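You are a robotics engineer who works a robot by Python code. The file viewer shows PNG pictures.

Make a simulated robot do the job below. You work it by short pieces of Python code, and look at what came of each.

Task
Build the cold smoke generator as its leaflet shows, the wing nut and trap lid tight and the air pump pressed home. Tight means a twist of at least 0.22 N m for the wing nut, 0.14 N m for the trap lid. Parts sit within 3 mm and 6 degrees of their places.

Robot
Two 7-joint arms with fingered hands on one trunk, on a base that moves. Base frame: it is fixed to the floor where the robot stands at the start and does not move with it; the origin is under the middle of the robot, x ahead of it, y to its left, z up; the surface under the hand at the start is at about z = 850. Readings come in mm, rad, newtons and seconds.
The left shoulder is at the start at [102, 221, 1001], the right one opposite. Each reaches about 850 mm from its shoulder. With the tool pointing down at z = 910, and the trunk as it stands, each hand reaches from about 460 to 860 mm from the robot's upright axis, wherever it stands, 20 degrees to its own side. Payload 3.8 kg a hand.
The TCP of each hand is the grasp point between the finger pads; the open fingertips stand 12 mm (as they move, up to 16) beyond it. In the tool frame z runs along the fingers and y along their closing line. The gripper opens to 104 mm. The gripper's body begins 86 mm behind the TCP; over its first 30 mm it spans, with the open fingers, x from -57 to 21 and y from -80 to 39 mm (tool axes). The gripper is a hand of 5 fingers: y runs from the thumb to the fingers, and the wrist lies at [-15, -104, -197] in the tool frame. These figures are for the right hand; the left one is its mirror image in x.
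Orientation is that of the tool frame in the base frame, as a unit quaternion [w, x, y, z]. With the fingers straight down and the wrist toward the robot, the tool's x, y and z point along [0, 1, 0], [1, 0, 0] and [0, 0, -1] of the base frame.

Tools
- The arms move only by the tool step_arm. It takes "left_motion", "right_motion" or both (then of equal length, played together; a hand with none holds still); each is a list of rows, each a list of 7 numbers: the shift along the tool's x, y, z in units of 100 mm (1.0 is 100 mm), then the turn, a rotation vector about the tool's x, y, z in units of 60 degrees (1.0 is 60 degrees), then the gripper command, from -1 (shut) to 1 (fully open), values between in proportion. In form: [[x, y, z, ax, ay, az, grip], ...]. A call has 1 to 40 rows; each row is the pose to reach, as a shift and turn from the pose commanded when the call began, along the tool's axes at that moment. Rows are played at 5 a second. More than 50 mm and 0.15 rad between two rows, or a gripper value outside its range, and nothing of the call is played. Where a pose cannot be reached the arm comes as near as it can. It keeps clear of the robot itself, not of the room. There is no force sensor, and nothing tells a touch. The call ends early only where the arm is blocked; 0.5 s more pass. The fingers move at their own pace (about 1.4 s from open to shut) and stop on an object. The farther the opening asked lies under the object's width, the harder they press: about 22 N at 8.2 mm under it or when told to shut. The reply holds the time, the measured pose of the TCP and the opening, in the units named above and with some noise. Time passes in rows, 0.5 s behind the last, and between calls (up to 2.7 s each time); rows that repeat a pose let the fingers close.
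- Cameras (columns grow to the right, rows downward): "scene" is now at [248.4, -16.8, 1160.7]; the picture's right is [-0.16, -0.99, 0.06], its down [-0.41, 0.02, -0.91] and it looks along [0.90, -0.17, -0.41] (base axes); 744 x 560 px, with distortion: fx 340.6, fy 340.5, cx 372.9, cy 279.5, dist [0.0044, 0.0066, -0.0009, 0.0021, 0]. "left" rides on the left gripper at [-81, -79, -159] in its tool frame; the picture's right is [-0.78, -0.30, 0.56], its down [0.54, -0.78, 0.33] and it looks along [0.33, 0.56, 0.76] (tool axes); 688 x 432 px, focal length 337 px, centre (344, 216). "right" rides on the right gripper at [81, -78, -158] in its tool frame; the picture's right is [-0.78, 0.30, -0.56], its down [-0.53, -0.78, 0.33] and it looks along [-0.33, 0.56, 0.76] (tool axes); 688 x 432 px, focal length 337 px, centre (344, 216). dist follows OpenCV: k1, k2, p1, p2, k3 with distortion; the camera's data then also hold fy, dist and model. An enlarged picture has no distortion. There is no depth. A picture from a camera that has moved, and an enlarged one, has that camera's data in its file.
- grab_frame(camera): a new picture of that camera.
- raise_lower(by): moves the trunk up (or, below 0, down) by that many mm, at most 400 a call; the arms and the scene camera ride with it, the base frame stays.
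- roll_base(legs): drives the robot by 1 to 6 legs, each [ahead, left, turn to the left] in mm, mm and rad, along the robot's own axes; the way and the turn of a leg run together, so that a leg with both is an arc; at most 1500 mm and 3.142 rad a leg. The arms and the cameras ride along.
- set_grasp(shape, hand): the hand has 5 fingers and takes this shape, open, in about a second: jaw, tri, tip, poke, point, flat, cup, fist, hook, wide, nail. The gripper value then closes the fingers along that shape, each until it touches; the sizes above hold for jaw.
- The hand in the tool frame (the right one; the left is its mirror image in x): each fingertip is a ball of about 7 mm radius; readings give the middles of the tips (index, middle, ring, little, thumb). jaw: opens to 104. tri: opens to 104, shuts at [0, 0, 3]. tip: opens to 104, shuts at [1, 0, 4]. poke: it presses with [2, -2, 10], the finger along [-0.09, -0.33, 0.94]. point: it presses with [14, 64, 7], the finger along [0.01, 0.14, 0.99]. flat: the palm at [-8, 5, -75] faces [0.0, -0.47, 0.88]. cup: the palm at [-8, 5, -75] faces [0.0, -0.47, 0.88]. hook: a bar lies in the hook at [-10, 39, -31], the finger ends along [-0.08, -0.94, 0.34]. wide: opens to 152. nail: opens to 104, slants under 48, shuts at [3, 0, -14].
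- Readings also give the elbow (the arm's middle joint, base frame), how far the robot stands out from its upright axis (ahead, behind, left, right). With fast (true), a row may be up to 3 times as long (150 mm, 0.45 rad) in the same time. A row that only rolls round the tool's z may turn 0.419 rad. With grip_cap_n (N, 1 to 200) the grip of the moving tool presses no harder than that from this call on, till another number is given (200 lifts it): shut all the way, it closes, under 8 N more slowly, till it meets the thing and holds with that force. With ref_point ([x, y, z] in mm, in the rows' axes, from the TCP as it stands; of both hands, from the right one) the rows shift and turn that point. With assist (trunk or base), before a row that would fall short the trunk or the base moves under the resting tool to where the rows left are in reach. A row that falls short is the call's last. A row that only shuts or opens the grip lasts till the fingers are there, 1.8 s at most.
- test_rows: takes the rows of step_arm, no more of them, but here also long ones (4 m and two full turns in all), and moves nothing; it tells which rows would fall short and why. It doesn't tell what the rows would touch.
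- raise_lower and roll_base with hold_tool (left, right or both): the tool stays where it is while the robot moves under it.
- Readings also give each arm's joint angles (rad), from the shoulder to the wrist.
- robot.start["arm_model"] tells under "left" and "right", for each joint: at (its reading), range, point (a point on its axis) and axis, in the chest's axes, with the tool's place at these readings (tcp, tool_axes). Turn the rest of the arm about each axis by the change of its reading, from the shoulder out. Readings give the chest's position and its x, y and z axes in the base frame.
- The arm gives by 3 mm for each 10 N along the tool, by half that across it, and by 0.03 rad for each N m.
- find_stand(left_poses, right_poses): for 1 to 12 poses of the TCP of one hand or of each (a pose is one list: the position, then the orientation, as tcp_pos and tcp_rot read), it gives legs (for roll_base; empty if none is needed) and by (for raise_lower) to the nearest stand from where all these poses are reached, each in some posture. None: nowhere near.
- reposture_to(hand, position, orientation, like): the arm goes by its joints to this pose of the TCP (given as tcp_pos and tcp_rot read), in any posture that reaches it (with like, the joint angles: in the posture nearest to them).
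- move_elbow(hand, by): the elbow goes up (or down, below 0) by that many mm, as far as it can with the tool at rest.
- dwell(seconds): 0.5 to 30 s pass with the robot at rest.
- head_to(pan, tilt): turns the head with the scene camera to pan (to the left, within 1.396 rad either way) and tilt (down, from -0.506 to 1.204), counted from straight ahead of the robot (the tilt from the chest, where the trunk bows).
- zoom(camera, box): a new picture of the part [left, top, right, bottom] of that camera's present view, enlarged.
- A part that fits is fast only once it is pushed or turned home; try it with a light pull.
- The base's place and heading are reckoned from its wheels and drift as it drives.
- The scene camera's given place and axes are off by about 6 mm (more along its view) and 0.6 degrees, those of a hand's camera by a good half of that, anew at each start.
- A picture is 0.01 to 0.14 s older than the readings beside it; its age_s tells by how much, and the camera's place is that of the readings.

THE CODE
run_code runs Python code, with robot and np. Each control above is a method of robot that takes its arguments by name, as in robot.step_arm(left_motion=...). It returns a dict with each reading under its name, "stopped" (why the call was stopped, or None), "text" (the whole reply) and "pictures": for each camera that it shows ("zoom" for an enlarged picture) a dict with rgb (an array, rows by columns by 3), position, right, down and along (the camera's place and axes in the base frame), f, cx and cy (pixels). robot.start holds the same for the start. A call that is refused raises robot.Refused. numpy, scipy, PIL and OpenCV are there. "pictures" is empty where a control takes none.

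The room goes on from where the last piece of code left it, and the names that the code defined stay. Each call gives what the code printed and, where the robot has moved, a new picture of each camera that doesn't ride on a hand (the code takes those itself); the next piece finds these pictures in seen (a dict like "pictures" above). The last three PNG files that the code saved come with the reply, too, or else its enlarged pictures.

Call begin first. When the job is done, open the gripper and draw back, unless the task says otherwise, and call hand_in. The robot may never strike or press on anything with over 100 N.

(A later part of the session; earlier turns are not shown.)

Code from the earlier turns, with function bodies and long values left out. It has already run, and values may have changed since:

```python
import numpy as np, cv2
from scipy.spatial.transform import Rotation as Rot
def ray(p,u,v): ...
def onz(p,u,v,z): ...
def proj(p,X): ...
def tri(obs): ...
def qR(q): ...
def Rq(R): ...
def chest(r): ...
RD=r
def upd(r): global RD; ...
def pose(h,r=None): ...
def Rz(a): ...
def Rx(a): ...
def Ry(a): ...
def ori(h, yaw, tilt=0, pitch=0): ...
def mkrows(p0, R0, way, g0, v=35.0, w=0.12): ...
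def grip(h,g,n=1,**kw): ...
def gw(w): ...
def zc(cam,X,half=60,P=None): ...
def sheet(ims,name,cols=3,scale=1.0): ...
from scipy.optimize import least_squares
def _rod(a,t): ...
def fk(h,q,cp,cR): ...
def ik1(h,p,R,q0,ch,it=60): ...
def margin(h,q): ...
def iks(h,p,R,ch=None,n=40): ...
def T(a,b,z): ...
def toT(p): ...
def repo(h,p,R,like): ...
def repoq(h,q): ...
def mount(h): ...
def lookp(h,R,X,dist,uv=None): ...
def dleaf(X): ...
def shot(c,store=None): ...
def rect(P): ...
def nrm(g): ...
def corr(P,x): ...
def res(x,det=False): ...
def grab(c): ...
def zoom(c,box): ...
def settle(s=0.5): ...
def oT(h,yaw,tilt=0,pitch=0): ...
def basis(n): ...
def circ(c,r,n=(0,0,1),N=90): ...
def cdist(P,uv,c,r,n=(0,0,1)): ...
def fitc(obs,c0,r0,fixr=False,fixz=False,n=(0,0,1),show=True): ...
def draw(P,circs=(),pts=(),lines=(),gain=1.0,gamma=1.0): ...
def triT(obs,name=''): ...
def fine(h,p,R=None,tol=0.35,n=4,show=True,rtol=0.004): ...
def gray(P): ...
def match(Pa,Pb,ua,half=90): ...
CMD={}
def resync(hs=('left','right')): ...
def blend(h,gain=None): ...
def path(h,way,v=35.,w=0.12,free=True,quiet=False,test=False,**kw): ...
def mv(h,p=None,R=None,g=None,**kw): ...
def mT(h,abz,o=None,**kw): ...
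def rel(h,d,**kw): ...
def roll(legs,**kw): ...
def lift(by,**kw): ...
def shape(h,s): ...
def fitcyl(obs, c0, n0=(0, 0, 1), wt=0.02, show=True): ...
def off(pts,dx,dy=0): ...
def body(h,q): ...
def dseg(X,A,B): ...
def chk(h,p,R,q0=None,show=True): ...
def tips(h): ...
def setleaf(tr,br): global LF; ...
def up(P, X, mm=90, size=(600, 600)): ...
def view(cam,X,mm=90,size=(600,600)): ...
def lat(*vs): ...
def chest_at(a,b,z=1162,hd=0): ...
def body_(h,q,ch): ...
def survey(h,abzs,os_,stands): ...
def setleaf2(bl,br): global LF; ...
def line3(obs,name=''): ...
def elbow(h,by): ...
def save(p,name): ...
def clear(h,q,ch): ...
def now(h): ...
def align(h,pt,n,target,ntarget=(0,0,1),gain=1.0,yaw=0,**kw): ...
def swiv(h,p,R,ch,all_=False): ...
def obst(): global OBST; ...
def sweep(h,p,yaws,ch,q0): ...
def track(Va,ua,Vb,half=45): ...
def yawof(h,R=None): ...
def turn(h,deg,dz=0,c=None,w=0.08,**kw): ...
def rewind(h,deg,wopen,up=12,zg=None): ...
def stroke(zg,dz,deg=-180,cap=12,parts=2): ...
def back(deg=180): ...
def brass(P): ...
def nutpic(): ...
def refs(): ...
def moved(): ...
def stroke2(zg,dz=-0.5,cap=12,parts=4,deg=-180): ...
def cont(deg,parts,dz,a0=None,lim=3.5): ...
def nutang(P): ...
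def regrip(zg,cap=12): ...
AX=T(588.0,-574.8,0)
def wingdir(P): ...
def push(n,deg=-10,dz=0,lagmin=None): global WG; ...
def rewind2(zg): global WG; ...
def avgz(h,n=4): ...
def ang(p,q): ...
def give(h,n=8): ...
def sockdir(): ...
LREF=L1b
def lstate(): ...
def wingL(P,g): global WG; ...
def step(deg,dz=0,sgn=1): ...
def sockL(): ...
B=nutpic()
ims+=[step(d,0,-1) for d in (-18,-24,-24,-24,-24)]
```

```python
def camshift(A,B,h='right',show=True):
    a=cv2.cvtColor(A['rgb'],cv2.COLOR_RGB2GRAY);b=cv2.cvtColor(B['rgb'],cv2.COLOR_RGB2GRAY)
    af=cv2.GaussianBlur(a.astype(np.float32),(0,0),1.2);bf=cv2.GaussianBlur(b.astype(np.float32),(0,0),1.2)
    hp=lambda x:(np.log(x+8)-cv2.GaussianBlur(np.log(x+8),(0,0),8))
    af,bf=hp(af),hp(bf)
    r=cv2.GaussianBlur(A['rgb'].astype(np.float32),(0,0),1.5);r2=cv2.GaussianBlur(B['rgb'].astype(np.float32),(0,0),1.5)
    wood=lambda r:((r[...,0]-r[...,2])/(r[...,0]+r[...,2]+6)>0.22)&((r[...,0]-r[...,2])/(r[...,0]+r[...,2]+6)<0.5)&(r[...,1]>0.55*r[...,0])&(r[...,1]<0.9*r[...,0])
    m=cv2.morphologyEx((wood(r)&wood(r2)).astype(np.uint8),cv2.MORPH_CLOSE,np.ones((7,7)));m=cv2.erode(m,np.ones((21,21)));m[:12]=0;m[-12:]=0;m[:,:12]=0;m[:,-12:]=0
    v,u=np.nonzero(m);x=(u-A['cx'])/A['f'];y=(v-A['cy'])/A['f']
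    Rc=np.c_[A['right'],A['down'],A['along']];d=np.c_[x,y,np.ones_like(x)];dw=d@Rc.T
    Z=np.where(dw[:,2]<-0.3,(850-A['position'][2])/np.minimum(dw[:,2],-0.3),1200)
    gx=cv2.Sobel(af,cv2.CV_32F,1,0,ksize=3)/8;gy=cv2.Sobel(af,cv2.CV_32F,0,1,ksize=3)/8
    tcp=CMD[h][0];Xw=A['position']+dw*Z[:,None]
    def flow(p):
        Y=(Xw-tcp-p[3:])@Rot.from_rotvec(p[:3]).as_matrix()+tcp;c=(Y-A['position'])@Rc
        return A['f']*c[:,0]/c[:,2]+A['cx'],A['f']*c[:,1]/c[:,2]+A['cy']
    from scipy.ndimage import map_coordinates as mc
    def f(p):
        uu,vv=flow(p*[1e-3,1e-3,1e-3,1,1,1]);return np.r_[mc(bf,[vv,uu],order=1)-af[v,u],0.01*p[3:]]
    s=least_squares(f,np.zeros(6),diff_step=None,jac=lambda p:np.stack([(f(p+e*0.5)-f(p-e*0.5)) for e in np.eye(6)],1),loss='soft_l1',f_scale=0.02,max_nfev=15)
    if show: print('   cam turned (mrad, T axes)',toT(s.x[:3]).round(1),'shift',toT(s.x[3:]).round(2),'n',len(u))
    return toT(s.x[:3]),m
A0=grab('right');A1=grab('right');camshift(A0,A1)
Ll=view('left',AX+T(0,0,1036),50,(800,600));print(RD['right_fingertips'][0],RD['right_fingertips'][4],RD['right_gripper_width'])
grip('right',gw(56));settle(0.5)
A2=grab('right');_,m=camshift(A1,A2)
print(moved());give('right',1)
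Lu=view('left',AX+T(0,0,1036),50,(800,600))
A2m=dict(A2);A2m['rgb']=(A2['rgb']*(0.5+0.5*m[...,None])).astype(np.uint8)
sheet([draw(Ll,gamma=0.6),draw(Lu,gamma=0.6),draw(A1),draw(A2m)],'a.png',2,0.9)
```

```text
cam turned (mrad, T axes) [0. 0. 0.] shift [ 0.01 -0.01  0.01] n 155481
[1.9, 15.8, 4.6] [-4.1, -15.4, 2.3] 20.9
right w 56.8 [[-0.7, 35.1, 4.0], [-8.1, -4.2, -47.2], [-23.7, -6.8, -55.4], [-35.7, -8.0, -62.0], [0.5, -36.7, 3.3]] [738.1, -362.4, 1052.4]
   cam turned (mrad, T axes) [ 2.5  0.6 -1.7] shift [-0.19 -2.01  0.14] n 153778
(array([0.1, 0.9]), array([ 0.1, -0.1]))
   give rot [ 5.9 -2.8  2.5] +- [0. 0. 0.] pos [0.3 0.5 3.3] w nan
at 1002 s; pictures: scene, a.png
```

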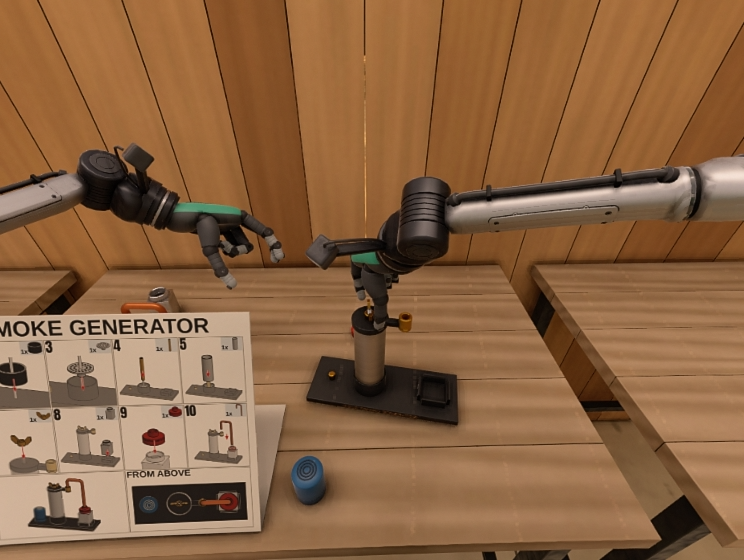

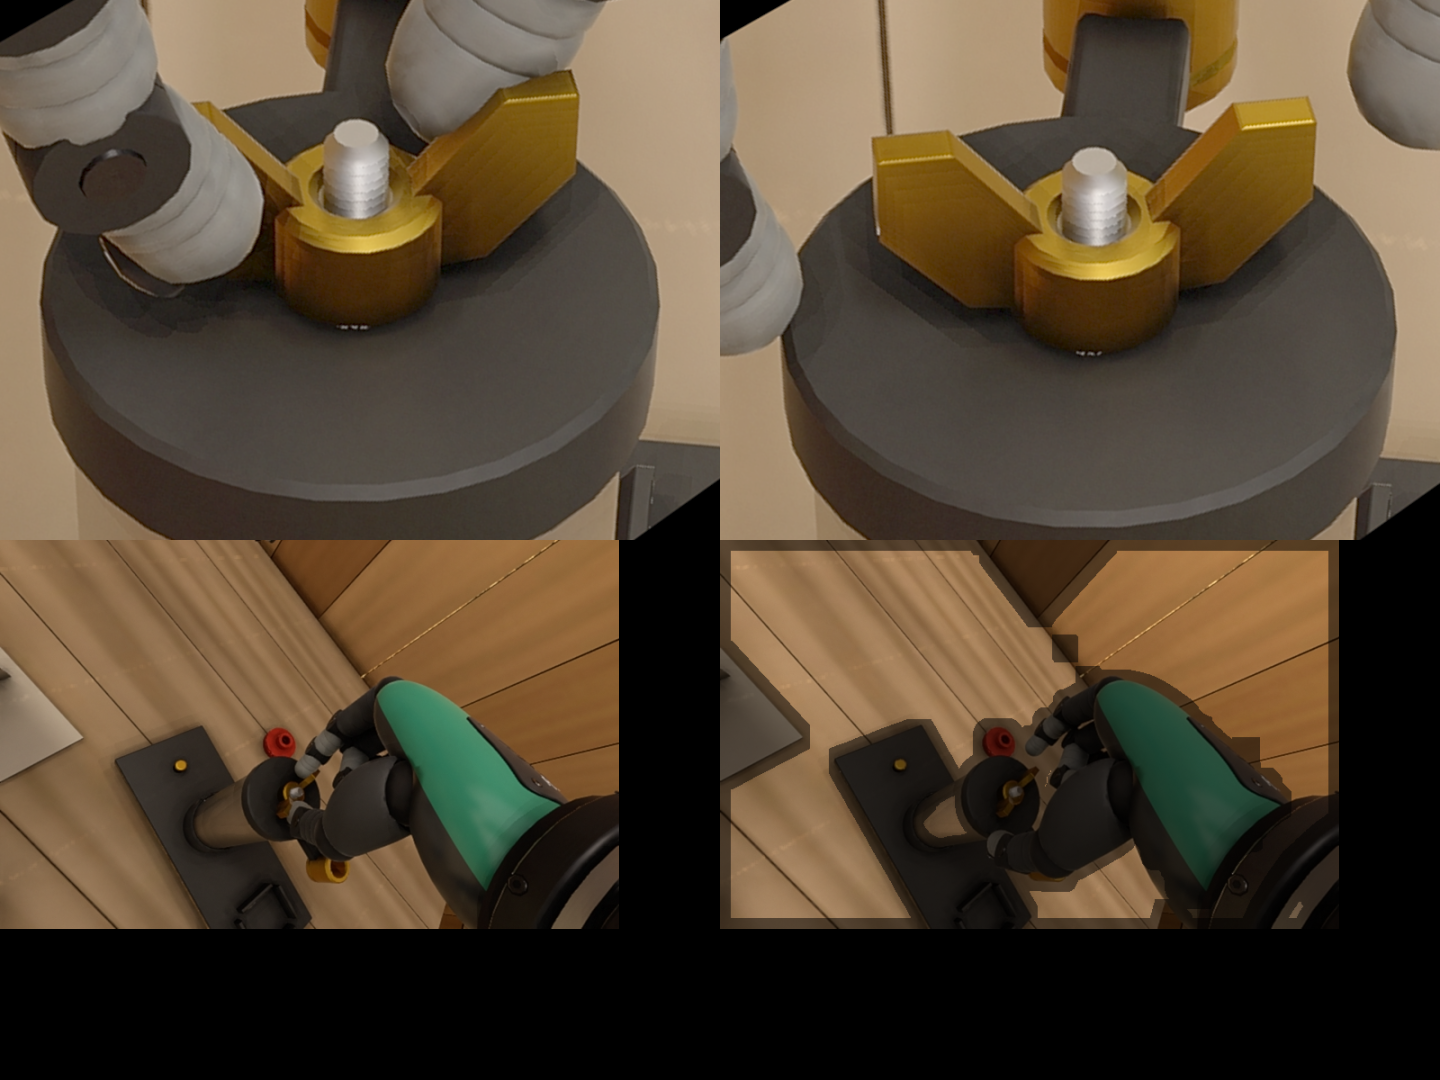

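```python
P0=grab('right')
for w in (50,58,50):
    grip('right',gw(w));settle(0.5);P1=grab('right');camshift(P0,P1)
for d in (3,-3,-3,3):
    turn('right',d,quiet=True);settle(0.5);P1=grab('right');r,_=camshift(P0,P1) if abs(yawof('right')-22)<1 else (0,0);print(d,yawof('right'));give('right',1)
```

```text
right w 49.0 [[0.2, 32.7, 4.2], [-8.1, -4.2, -47.2], [-23.7, -6.8, -55.4], [-35.7, -8.0, -62.0], [0.6, -32.8, 3.3]] [738.0, -362.3, 1052.3]
   cam turned (mrad, T axes) [ 0.1 -0.  -0.1] shift [ 0.02 -0.1   0.02] n 155221
right w 57.5 [[-0.2, 36.5, 4.1], [-8.1, -4.2, -47.2], [-23.7, -6.8, -55.4], [-35.7, -8.0, -62.0], [0.9, -37.1, 3.4]] [738.0, -362.3, 1052.3]
   cam turned (mrad, T axes) [ 0.  -0.1 -0.1] shift [ 0.    0.02 -0.01] n 155332
right w 49.0 [[-0.2, 32.5, 4.3], [-8.1, -4.2, -47.2], [-25.1, -6.3, -55.0], [-35.7, -8.0, -62.0], [0.0, -33.0, 3.0]] [738.0, -362.3, 1052.3]
   cam turned (mrad, T axes) [ 0.1 -0.  -0. ] shift [ 0.02 -0.12  0.02] n 155431
3 25.000000000000014
   give rot [ 7.5 -3.9 -6. ] +- [0. 0. 0.] pos [ 1.2 -0.9  3.2] w nan
   cam turned (mrad, T axes) [-0.8  0.5 -0. ] shift [ 0.11  0.09 -0.33] n 155400
-3 22.00000000000001
   give rot [ 7.4 -4.1  2.5] +- [0. 0. 0.] pos [ 1.2 -1.   3.1] w nan
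-3 19.000000000000014
   give rot [ 4.4 -1.6  2. ] +- [0. 0. 0.] pos [ 0.2 -1.1  2.7] w nan
   cam turned (mrad, T axes) [ 2.3  2.8 -4.6] shift [-0.16 -1.28  0.03] n 154760
3 22.000000000000007
   give rot [ 4.5 -1.4 -3.8] +- [0. 0. 0.] pos [-0.4 -0.9  2.9] w nan
at 1012 s; pictures: scene
```

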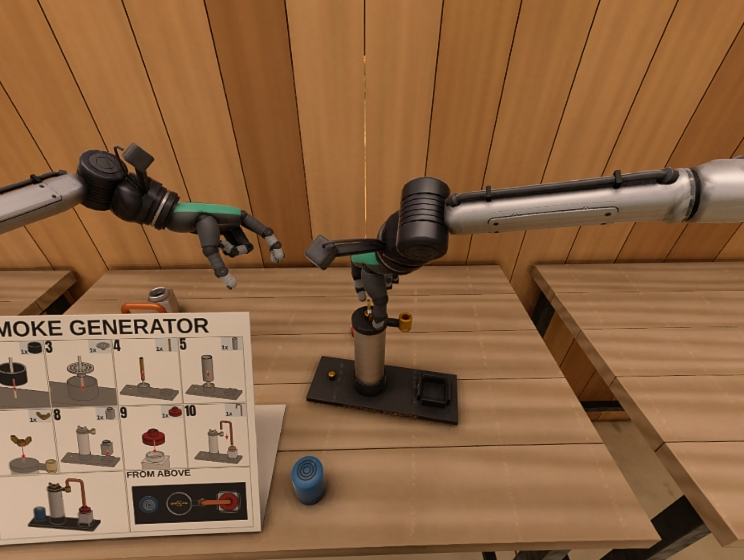

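```python
turn('right',20,quiet=True)
mv('right',np.r_[AX[:2],1045.5],v=4,free=False)
grip('right',gw(24),grip_cap_n=200);settle(0.5)
print(RD['right_fingertips'])
L=[view('left',AX+T(0,0,1036),50,(800,600))]
ims=[step(d,0,-1) for d in (-10,-8,-8,-8,-8)]
L.append(view('left',AX+T(0,0,1036),50,(800,600)))
sheet([draw(i,gamma=0.6) for i in L+ims[-2:]],'a.png',2,0.9)
```

```text
right T [ 588.5 -576.4 1048.8] err [ 0.5 -1.6  3.3] rerr [ 5. -0. -5.] w 49.2 elb [ 365. -941. 1315.] q [ 1.88  0.59 -1.9   1.81  1.37 -0.78  0.63]
right w 23.8 [[1.1, 16.5, 3.2], [-9.4, -3.7, -47.8], [-24.9, -7.1, -56.6], [-35.7, -8.0, -62.0], [0.5, -16.0, 2.3]] [737.6, -364.6, 1047.9]
[[0.2, 18.7, 4.3], [-8.8, -3.9, -46.3], [-25.6, -7.3, -55.2], [-35.6, -7.5, -60.6], [0.9, -20.3, 2.4]]
 yaw 32 wingR 5.0 (0.73) lead 27.0 sock [0.  0.9] plate [ 0.1 -0.1] rz 1 [0.2, 18.7, 4.3] [0.9, -20.3, 2.4]
 yaw 24 wingR 3.8 (0.74) lead 20.2 sock [-0.   1.1] plate [-0.  0.] rz 1 [1.1, 18.5, 3.2] [-2.4, -21.1, 2.8]
 yaw 16 wingR -4.6 (0.73) lead 20.6 sock [-0.   1.2] plate [-0.  0.] rz 7 [0.6, 19.1, 3.9] [-1.0, -21.1, 2.5]
 yaw 8 wingR -10.9 (0.74) lead 18.9 sock [0.1 1.3] plate [0.2 0. ] rz 4 [1.6, 17.6, 3.5] [-3.2, -17.7, 1.8]
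 yaw 0 wingR -15.7 (0.75) lead 15.7 sock [-0.   1.5] plate [-0.  0.] rz 10 [1.2, 18.6, 3.6] [-4.1, -18.7, 1.8]
at 1022 s; pictures: scene, a.png
```

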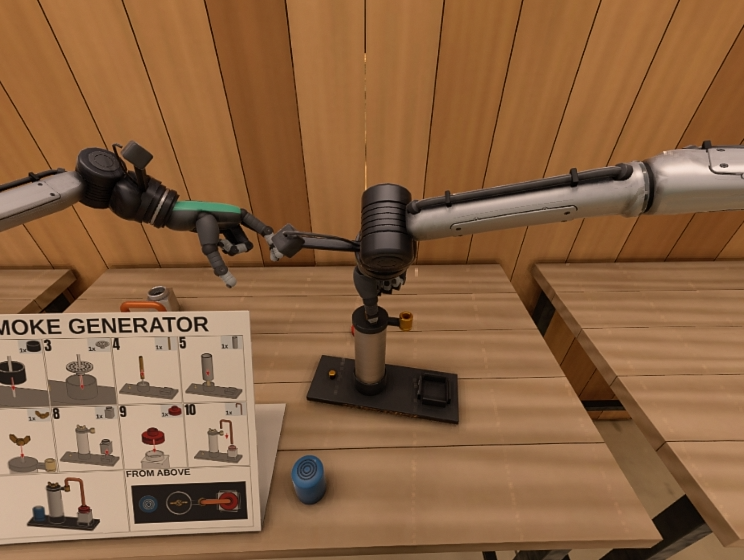

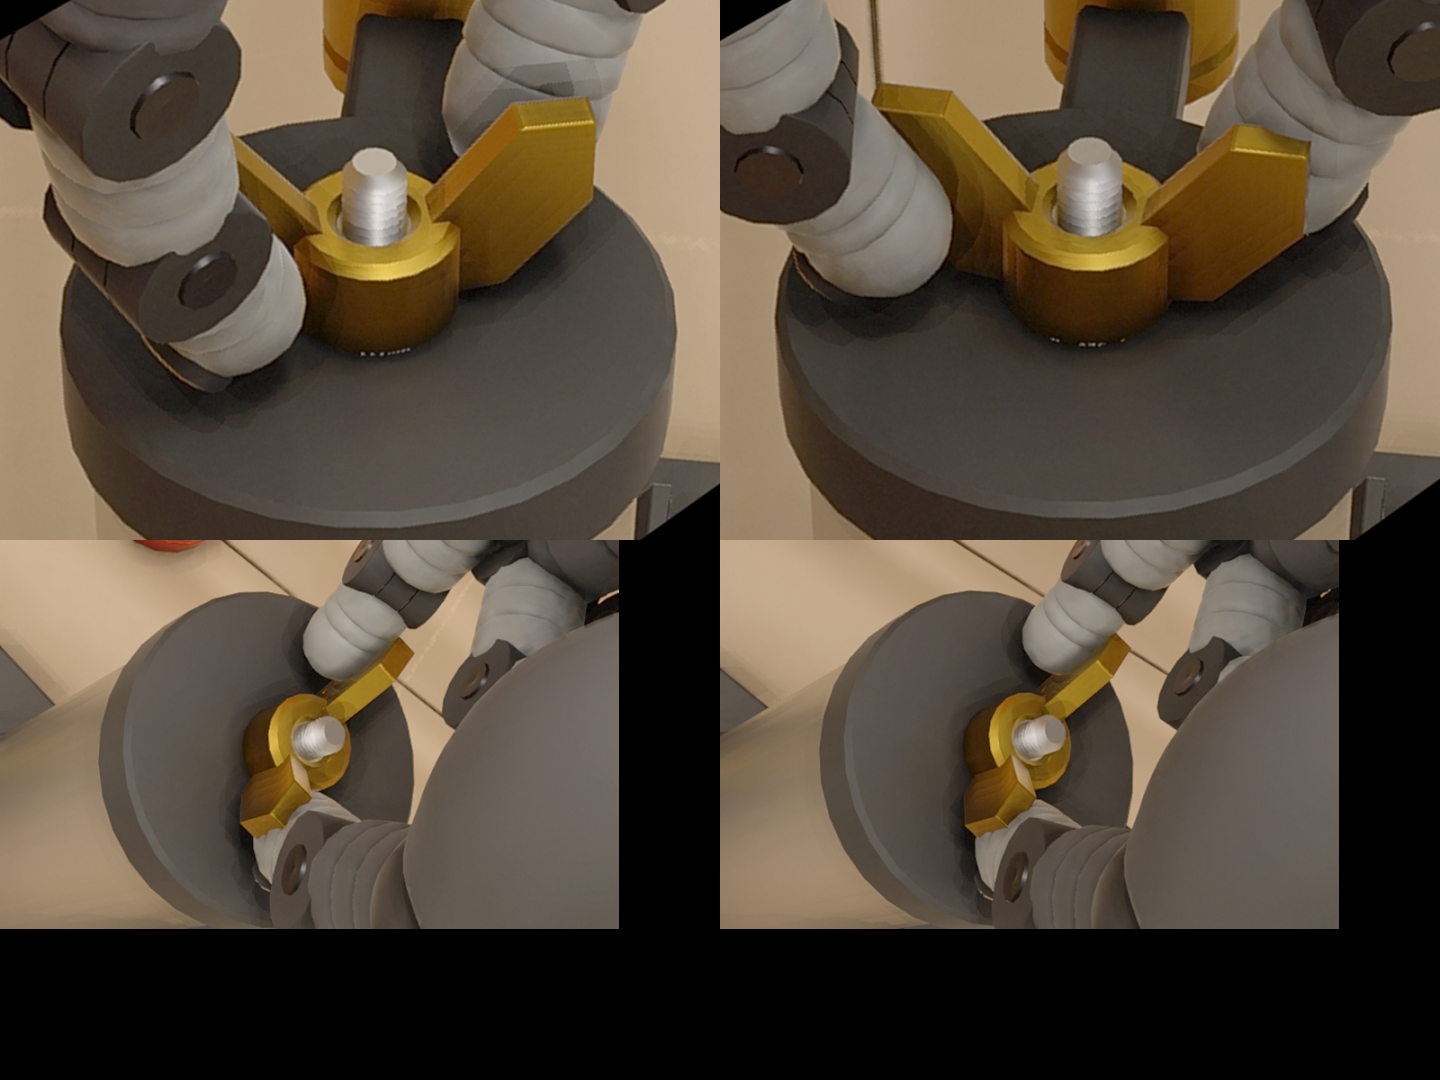

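```python
def unload(w=56):
    A1=grab('right');grip('right',gw(w));settle(0.5);A2=grab('right');r,_=camshift(A1,A2);print('   torque ~ %.2f N m'%(-r[2]/30));print(moved());return r
unload()
B=nutpic();print(wingL(B,-16))
save(draw(view('left',AX+T(0,0,1036),50,(800,600)),gamma=0.6),'a.png')
```

```text
right w 56.1 [[0.2, 35.1, 4.1], [-9.5, -3.6, -47.2], [-24.5, -7.9, -54.5], [-35.7, -8.3, -62.4], [-0.9, -35.9, 3.5]] [738.6, -363.2, 1048.9]
   cam turned (mrad, T axes) [ 5.1  1.3 -7. ] shift [ 0.   -4.1  -0.12] n 158057
   torque ~ 0.23 N m
(array([-0. ,  1.5]), array([0., 0.]))
(np.float64(-12.575753719125759), np.float32(0.8023888))
at 1023 s; pictures: scene, a.png
```

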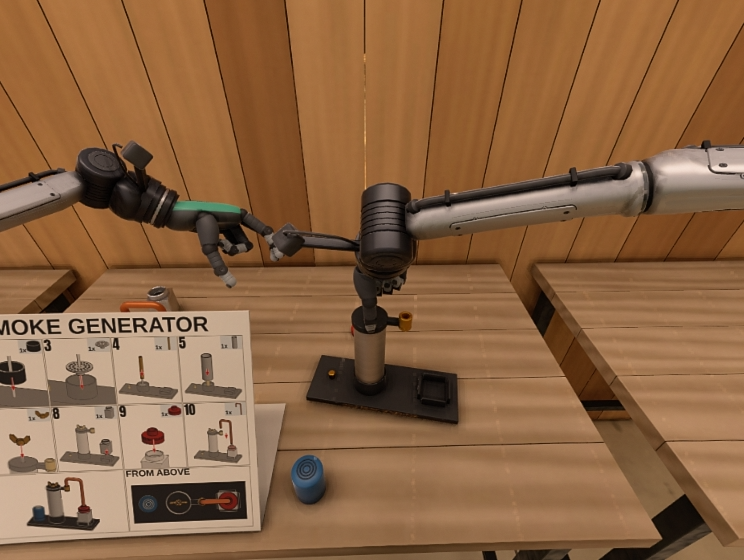

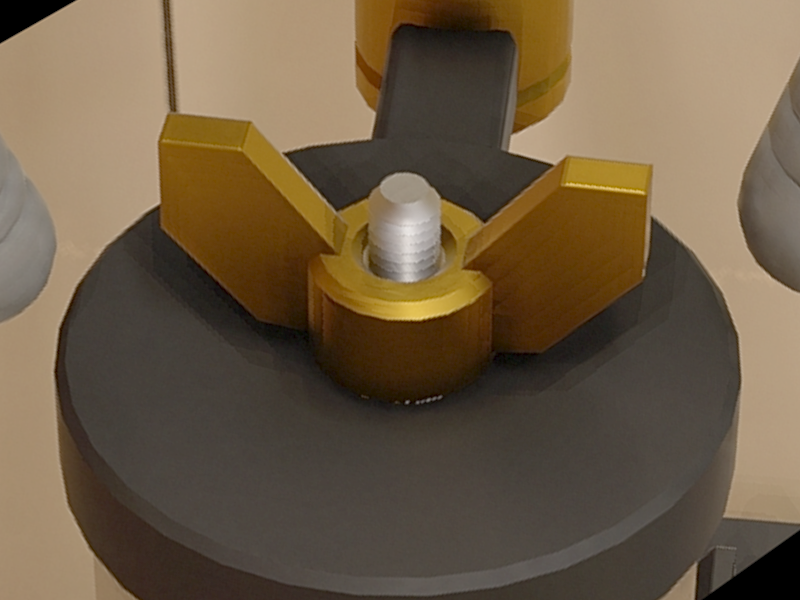

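```python
def shots():
    # enlarged pictures of fixed things: near (cap), middle (table), far (wall)
    return [grab('right')]
def flowfield(A,B):
    a=cv2.cvtColor(A['rgb'],cv2.COLOR_RGB2GRAY);b=cv2.cvtColor(B['rgb'],cv2.COLOR_RGB2GRAY)
    p=cv2.goodFeaturesToTrack(cv2.GaussianBlur(a,(0,0),1),150,0.01,12)
    q,st,er=cv2.calcOpticalFlowPyrLK(a,b,p,None,winSize=(21,21),maxLevel=1)
    im=(255*(A['rgb']/255.)**0.6).astype(np.uint8).copy();im=cv2.resize(im,None,fx=2,fy=2)
    for x,y,e in zip(p[:,0],q[:,0],er[:,0]):
        if e<6: cv2.arrowedLine(im,tuple((2*x).astype(int)),tuple((2*x+(y-x)*30).astype(int)),(0,0,255),2)
    return im
turn('right',22,quiet=True)
grip('right',gw(24));settle(0.5)
ims=[step(d,0,-1) for d in (-16,-6,-5,-5)]
A1=grab('right');Z1=nutpic();Ll=view('left',AX+T(0,0,1036),50,(800,600))
grip('right',gw(56));settle(0.5);A2=grab('right');Z2=nutpic()
camshift(A1,A2);print(moved(),wingL(Z2,-20))
from PIL import Image
Image.fromarray(flowfield(A1,A2)).save('a.png')
sheet([draw(i,gamma=0.6) for i in (Z1,Z2,Ll)],'b.png',2,0.9)
```

```text
right w 22.1 [[0.8, 15.4, 4.7], [-8.0, -3.9, -47.5], [-24.6, -6.4, -56.3], [-35.7, -7.9, -62.8], [-0.1, -16.8, 2.6]] [737.2, -364.3, 1047.6]
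 yaw 6 wingR -14.7 (0.74) lead 20.7 sock [0.1 1.6] plate [0.1 0. ] rz 0 [-0.2, 19.6, 3.9] [-1.8, -20.4, 4.6]
 yaw 0 wingR -19.3 (0.74) lead 19.3 sock [0.1 1.7] plate [ 0. -0.] rz 7 [-0.5, 19.9, 4.9] [-2.4, -20.7, 2.9]
 yaw -5 wingR -27.2 (0.73) lead 22.2 sock [0.  1.9] plate [ 0. -0.] rz 7 [0.0, 18.4, 3.3] [-0.2, -20.3, 3.1]
 yaw -10 wingR -31.9 (0.72) lead 21.9 sock [0.  2.1] plate [-0.  0.] rz 8 [0.1, 20.0, 4.3] [-0.2, -20.3, 3.1]
right w 57.9 [[0.5, 35.8, 3.7], [-8.7, -2.8, -46.9], [-25.6, -7.4, -54.7], [-36.6, -8.0, -61.7], [1.1, -37.1, 2.7]] [737.5, -363.0, 1047.6]
   cam turned (mrad, T axes) [ 3.8  0.8 -4.2] shift [ 0.45 -2.31  0.3 ] n 149072
(array([0. , 1.9]), array([ 0., -0.])) (np.float64(-29.189336310096028), np.float32(0.7852513))
at 1032 s; pictures: scene, a.png, b.png
```

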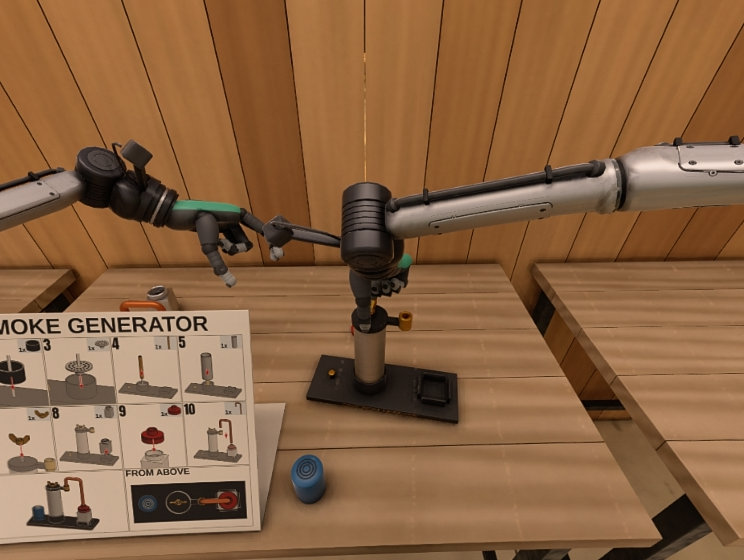

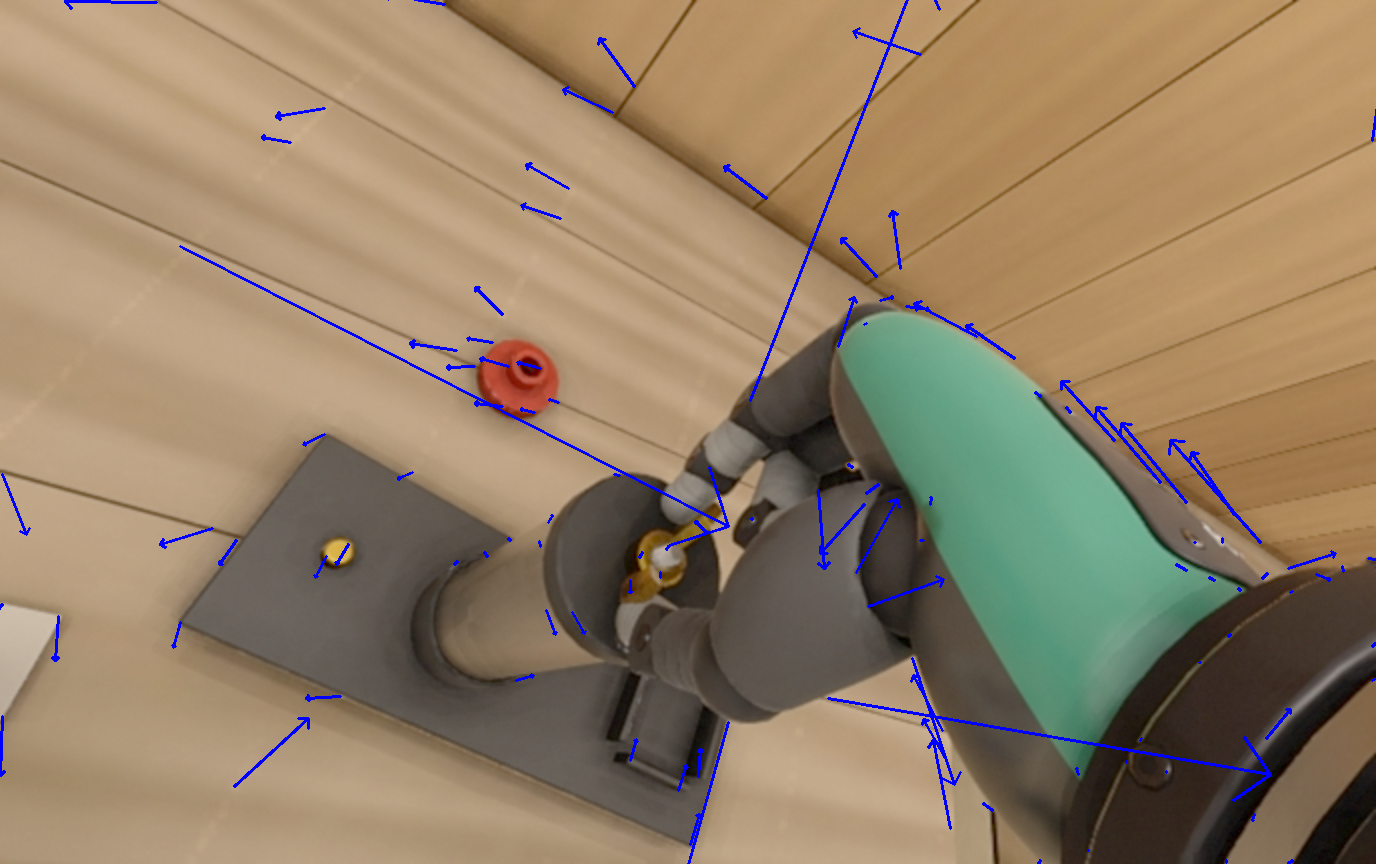

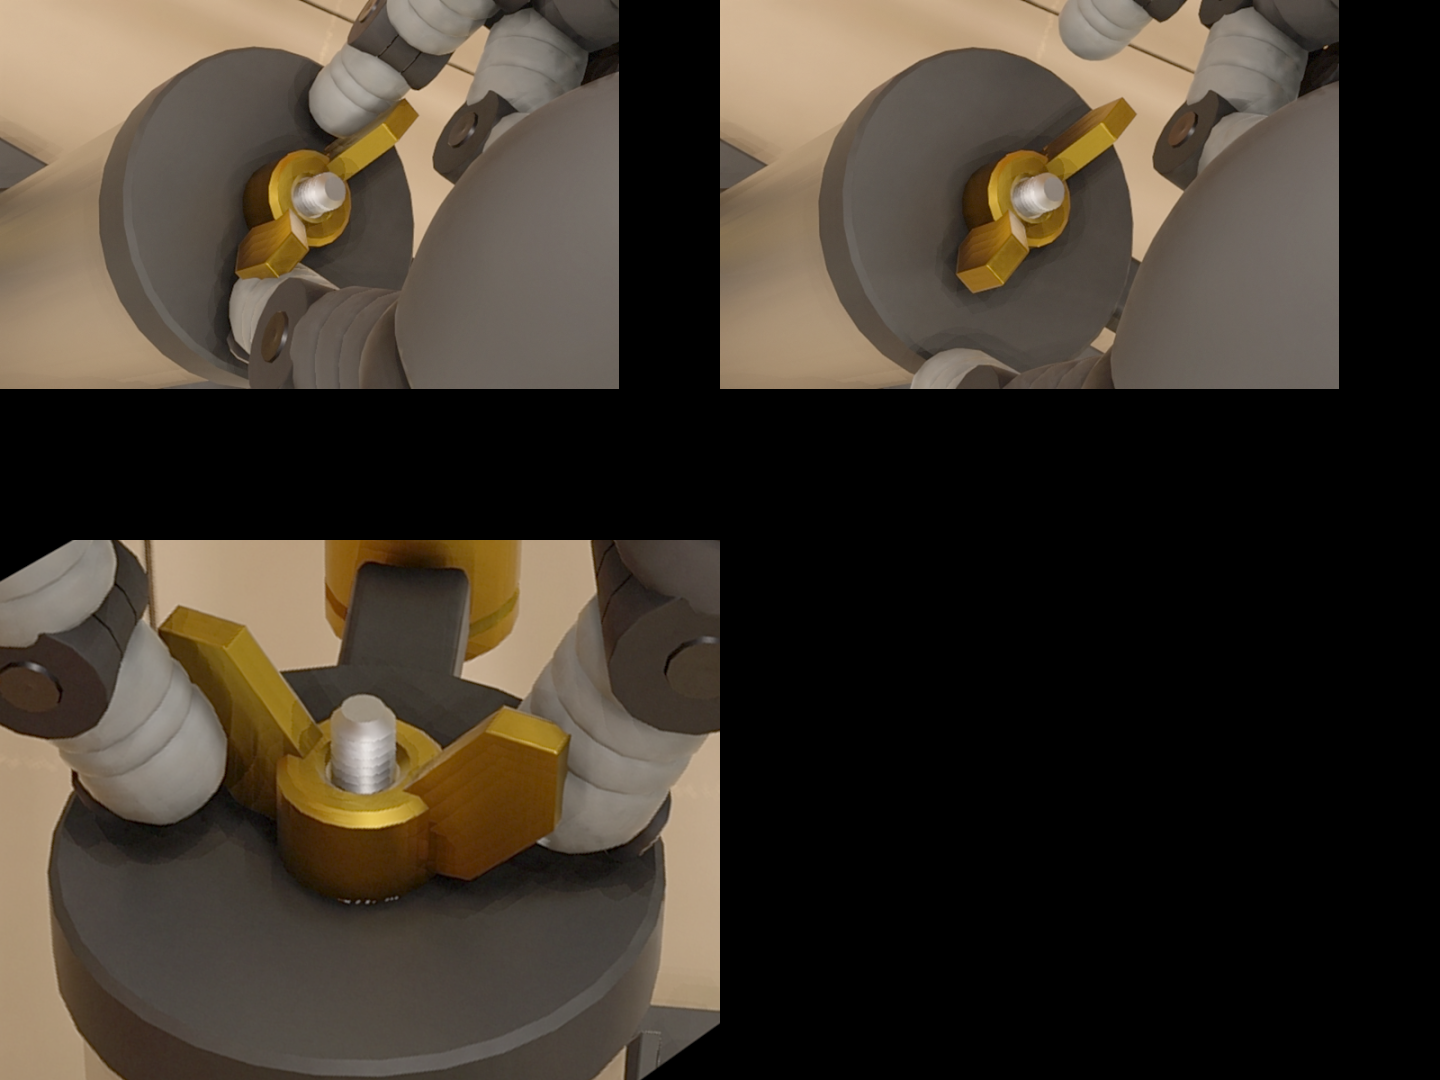

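```python
from scipy.ndimage import map_coordinates as mc
def spin(A,B,h='right',show=True):
    a=cv2.cvtColor(A['rgb'],cv2.COLOR_RGB2GRAY);b=cv2.cvtColor(B['rgb'],cv2.COLOR_RGB2GRAY)
    hp=lambda x:(np.log(x+8)-cv2.GaussianBlur(np.log(x+8),(0,0),6))
    af=hp(cv2.GaussianBlur(a.astype(np.float32),(0,0),1.0));bf=hp(cv2.GaussianBlur(b.astype(np.float32),(0,0),1.0))
    r=cv2.GaussianBlur(A['rgb'].astype(np.float32),(0,0),1.5);r2=cv2.GaussianBlur(B['rgb'].astype(np.float32),(0,0),1.5)
    wood=lambda r:((r[...,0]-r[...,2])/(r[...,0]+r[...,2]+6)>0.22)&((r[...,0]-r[...,2])/(r[...,0]+r[...,2]+6)<0.6)&(r[...,1]>0.5*r[...,0])&(r[...,1]<0.9*r[...,0])
    m=cv2.morphologyEx((wood(r)&wood(r2)).astype(np.uint8),cv2.MORPH_CLOSE,np.ones((7,7)));m=cv2.erode(m,np.ones((21,21)));m[:12]=0;m[-12:]=0;m[:,:12]=0;m[:,-12:]=0
    v,u=np.nonzero(m);x=(u-A['cx'])/A['f'];y=(v-A['cy'])/A['f']
    Rc=np.c_[A['right'],A['down'],A['along']];dw=np.c_[x,y,np.ones_like(x)]@Rc.T
    Z=np.where(dw[:,2]<-0.3,(850-A['position'][2])/np.minimum(dw[:,2],-0.3),1000);Z=np.minimum(Z,1000)
    tcp=CMD[h][0];Xw=A['position']+dw*Z[:,None]
    ths=np.arange(-30,30.1,1.5);cs=[]
    for t in ths:
        Y=(Xw-tcp)@Rot.from_rotvec([0,0,t*1e-3]).as_matrix()+tcp;c=(Y-A['position'])@Rc
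        cs.append(np.mean(np.abs(mc(bf,[A['f']*c[:,1]/c[:,2]+A['cy'],A['f']*c[:,0]/c[:,2]+A['cx']],order=3,prefilter=False)-af[v,u])**1.5))
    i=int(np.clip(np.argmin(cs),1,len(ths)-2));k=np.polyfit(ths[i-1:i+2],cs[i-1:i+2],2);t=-k[1]/2/k[0]
    if show: print('   spring %.1f mrad -> %.2f N m'%(t,-t/30))
    return t
spin(A1,A2)
def unload(w=56,h='right'):
    A1=grab(h);grip(h,gw(w));settle(0.5);A2=grab(h);t=spin(A1,A2,h);print(moved());return t
turn('right',20,quiet=True)
grip('right',gw(24));settle(0.5)
ims=[step(d,0,-1) for d in (-16,-7,-7,-7,-7)]
Ll=view('left',AX+T(0,0,1036),50,(800,600))
unload();Z2=nutpic();print(wingL(Z2,-50))
sheet([draw(i,gamma=0.6) for i in (ims[-1],Z2,Ll)],'b.png',2,0.9)
```

```text
spring -5.3 mrad -> 0.18 N m
right w 23.1 [[1.2, 17.0, 4.8], [-8.9, -3.8, -46.8], [-25.6, -7.4, -54.7], [-36.6, -8.0, -61.7], [0.4, -20.0, 3.1]] [737.6, -363.2, 1047.2]
 yaw -6 wingR -30.4 (0.74) lead 24.4 sock [0. 2.] plate [ 0. -0.] rz 3 [0.6, 19.7, 4.5] [-0.9, -19.9, 3.7]
 yaw -13 wingR -31.9 (0.73) lead 18.9 sock [0.1 2.1] plate [ 0.1 -0. ] rz 9 [-0.3, 19.1, 4.0] [-1.4, -21.1, 3.2]
 yaw -20 wingR -41.5 (0.72) lead 21.5 sock [-0.1  2.3] plate [-0.  0.] rz 7 [-0.3, 19.1, 4.0] [-0.4, -20.4, 3.5]
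 yaw -27 wingR -48.1 (0.72) lead 21.1 sock [-0.1  2.5] plate [-0. -0.] rz 10 [-0.1, 20.4, 4.6] [0.2, -20.2, 3.3]
 yaw -34 wingR -55.9 (0.71) lead 21.9 sock [-0.1  2.5] plate [-0.  -0.2] rz 13 [0.2, 19.0, 4.0] [0.3, -20.7, 3.1]
right w 56.7 [[0.2, 35.5, 3.8], [-8.9, -3.8, -46.8], [-25.6, -7.4, -54.7], [-36.2, -7.9, -60.9], [0.9, -35.1, 2.0]] [737.2, -364.3, 1046.8]
   spring -9.8 mrad -> 0.33 N m
(array([-0.1,  2.7]), array([-0.,  0.]))
(np.float64(-52.933251930654045), np.float32(0.7834773))
at 1043 s; pictures: scene, b.png
```

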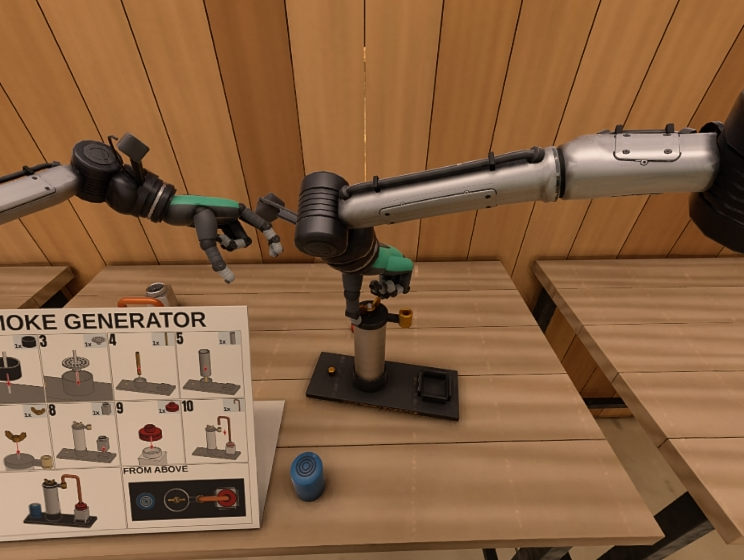

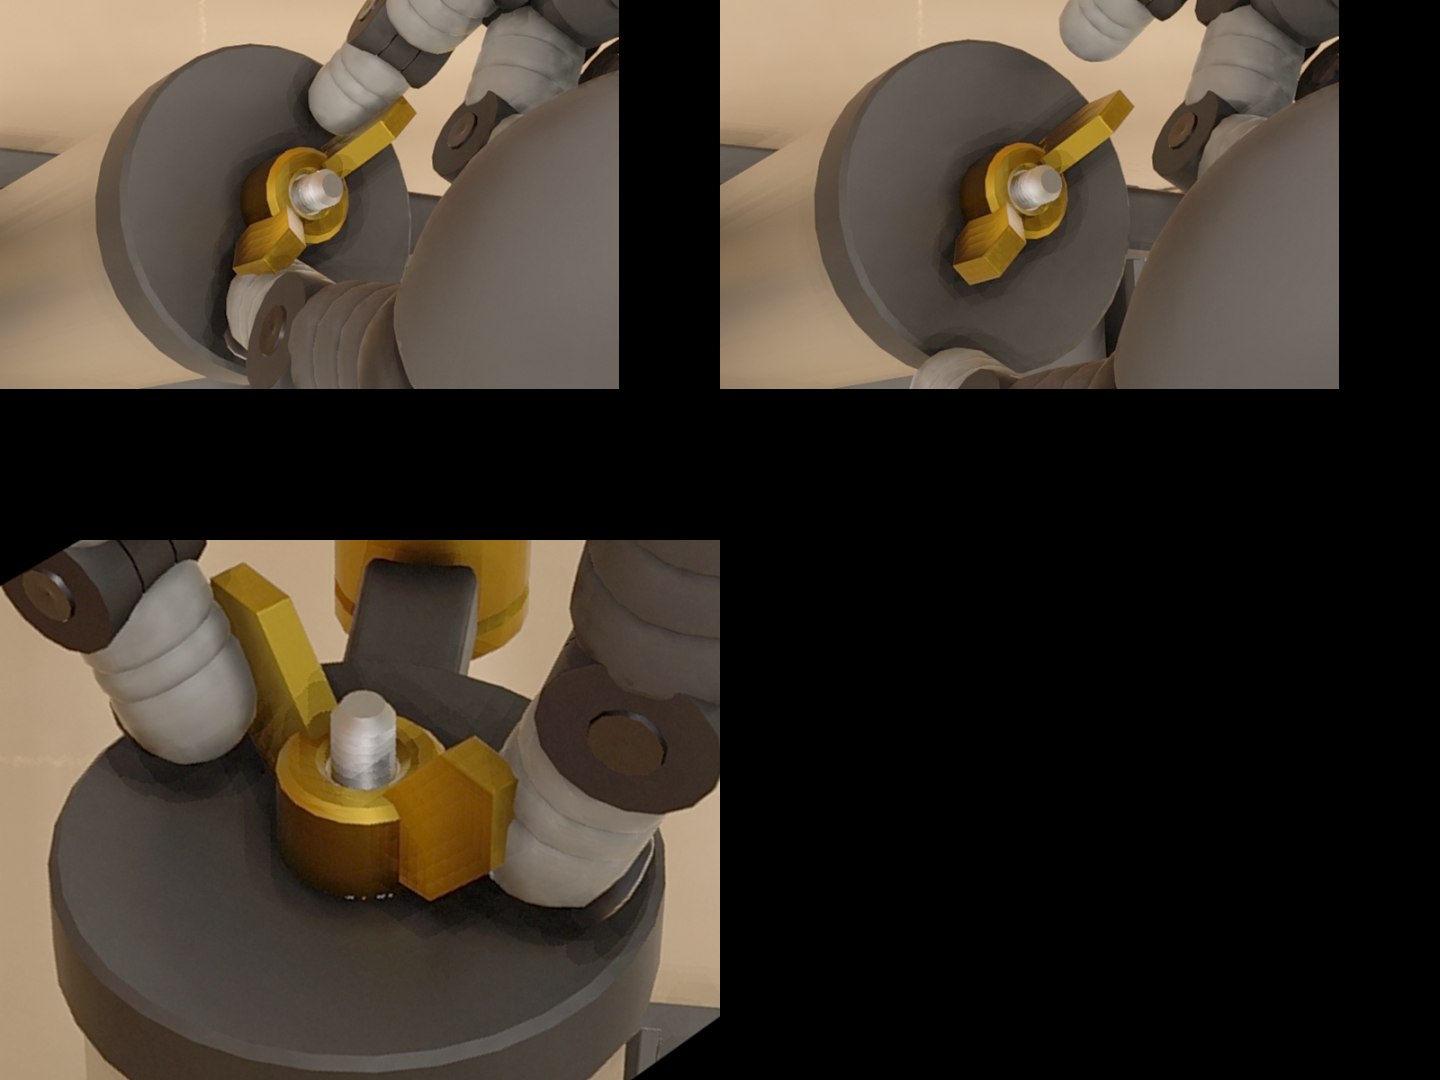

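```python
turn('right',19,quiet=True)
grip('right',gw(24));settle(0.5)
ims=[step(d,0,-1) for d in (-16,-7,-7,-6)]
Ll=view('left',AX+T(0,0,1036),50,(800,600))
unload();Z2=nutpic();print(wingL(Z2,-70))
mv('right',np.r_[AX[:2],1110.],v=10,free=False,quiet=True)
sheet([draw(i,gamma=0.6) for i in (ims[-1],Z2,Ll,sockL())],'b.png',2,0.8)
```

```text
right w 22.6 [[0.0, 17.0, 3.9], [-8.9, -3.8, -46.8], [-25.0, -6.9, -55.8], [-36.7, -8.4, -62.2], [0.0, -19.5, 1.9]] [738.4, -363.4, 1048.2]
 yaw -31 wingR -54.6 (0.73) lead 23.6 sock [-0.   2.9] plate [0.  0.1] rz 4 [-0.2, 18.7, 4.2] [-1.6, -21.4, 2.7]
 yaw -38 wingR -56.0 (0.73) lead 18.0 sock [-0.1  2.7] plate [-0.1 -0. ] rz 1 [0.0, 17.5, 3.9] [-2.9, -21.0, 2.9]
 yaw -45 wingR -56.9 (0.73) lead 11.9 sock [-0.1  3.1] plate [-0.  0.] rz 12 [2.0, 18.7, 4.3] [-6.0, -20.4, 2.8]
 yaw -51 wingR -60.1 (0.67) lead 9.1 sock [0.  3.2] plate [ 0. -0.] rz 8 [1.7, 17.1, 4.7] [-6.2, -19.6, 3.0]
right w 56.7 [[-0.1, 35.1, 3.5], [-8.4, -4.2, -46.4], [-25.0, -7.6, -54.8], [-36.7, -7.6, -62.8], [-0.3, -36.9, 2.8]] [739.3, -362.6, 1048.6]
   spring -11.3 mrad -> 0.38 N m
(array([-0.1,  3.2]), array([ 0., -0.]))
(np.float64(-55.252155263423724), np.float32(0.795589))
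   sockdir -101.8 rod [ 587.9 -576.3] scene (array([-0.1,  3.2]), array([ 0., -0.]))
at 1055 s; pictures: scene, b.png
```

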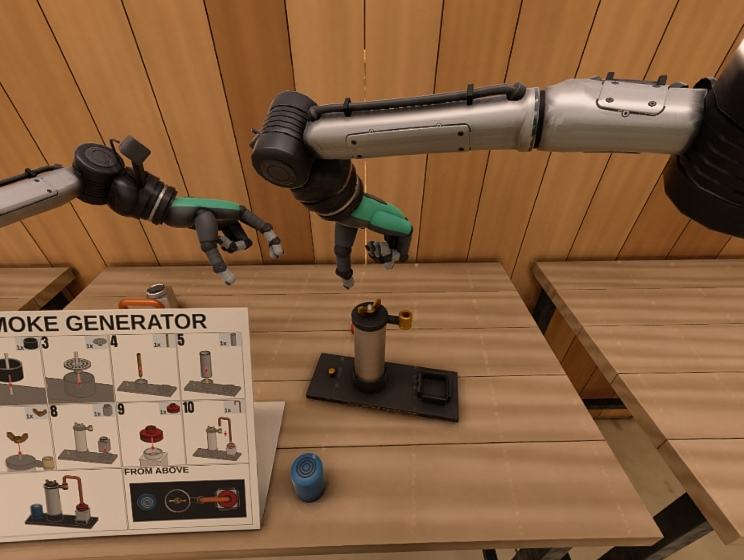

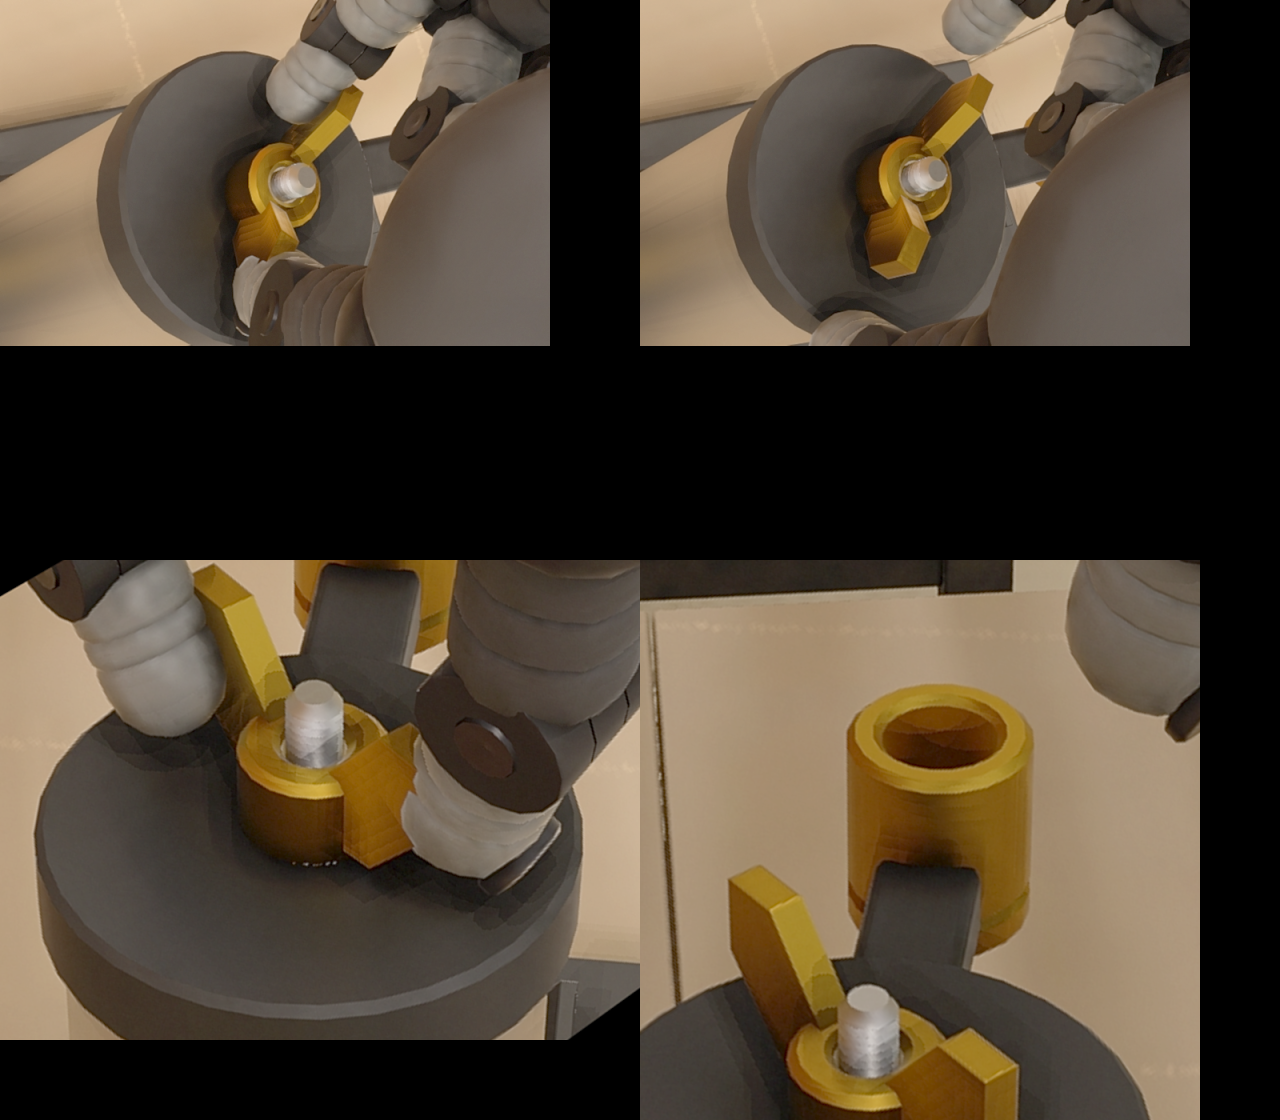

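```python
def rodpx(B):
    r=cv2.GaussianBlur(B['rgb'].astype(np.float32),(0,0),1.0)
    brass=(((r[...,0]-r[...,2])/(r[...,0]+r[...,2]+6))>0.55).astype(np.uint8)
    m=np.zeros(brass.shape,np.uint8);cv2.circle(m,(352,212),46,1,-1)
    g=((1-brass)*m).astype(np.uint8);g=cv2.morphologyEx(g,cv2.MORPH_OPEN,np.ones((7,7)))
    n,lab,st,cen=cv2.connectedComponentsWithStats(g);k=1+np.argmin([np.linalg.norm(cen[i]-[352,212])-0.02*st[i,4] for i in range(1,n)])
    return cen[k],st[k,4]
def rodoff(B,tgt=(345.,211.)):
    c,ar=rodpx(B);d=onz(B,*c,1047)-onz(B,*tgt,1047);return c,d
print([rodpx(i) for i in ims],rodpx(Z2))
turn('right',-15-yawof('right'),quiet=True)
mv('right',np.r_[AX[:2],1045.5],v=10,free=False)
B=nutpic();c,d=rodoff(B);print(c,toT(d))
sheet([draw(B,pts=[onz(B,*c,1047)],gamma=0.6)],'b.png',1,1)
```

```text
[(array([349.957, 218.076]), np.int32(2389)), (array([358.31 , 217.572]), np.int32(2705)), (array([358.029, 221.79 ]), np.int32(2380)), (array([364.936, 228.192]), np.int32(2407))] (array([359.479, 218.328]), np.int32(2930))
right T [ 588.4 -574.1 1047.8] err [0.4 0.7 2.3] rerr [1. 1. 1.] w 56.7 elb [ 395. -869. 1323.] q [ 1.88  0.33 -1.88  1.77  1.13 -1.4   1.78]
[350.042 217.761] [-0.789 -0.968  0.   ]
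at 1059 s; pictures: scene, b.png
```

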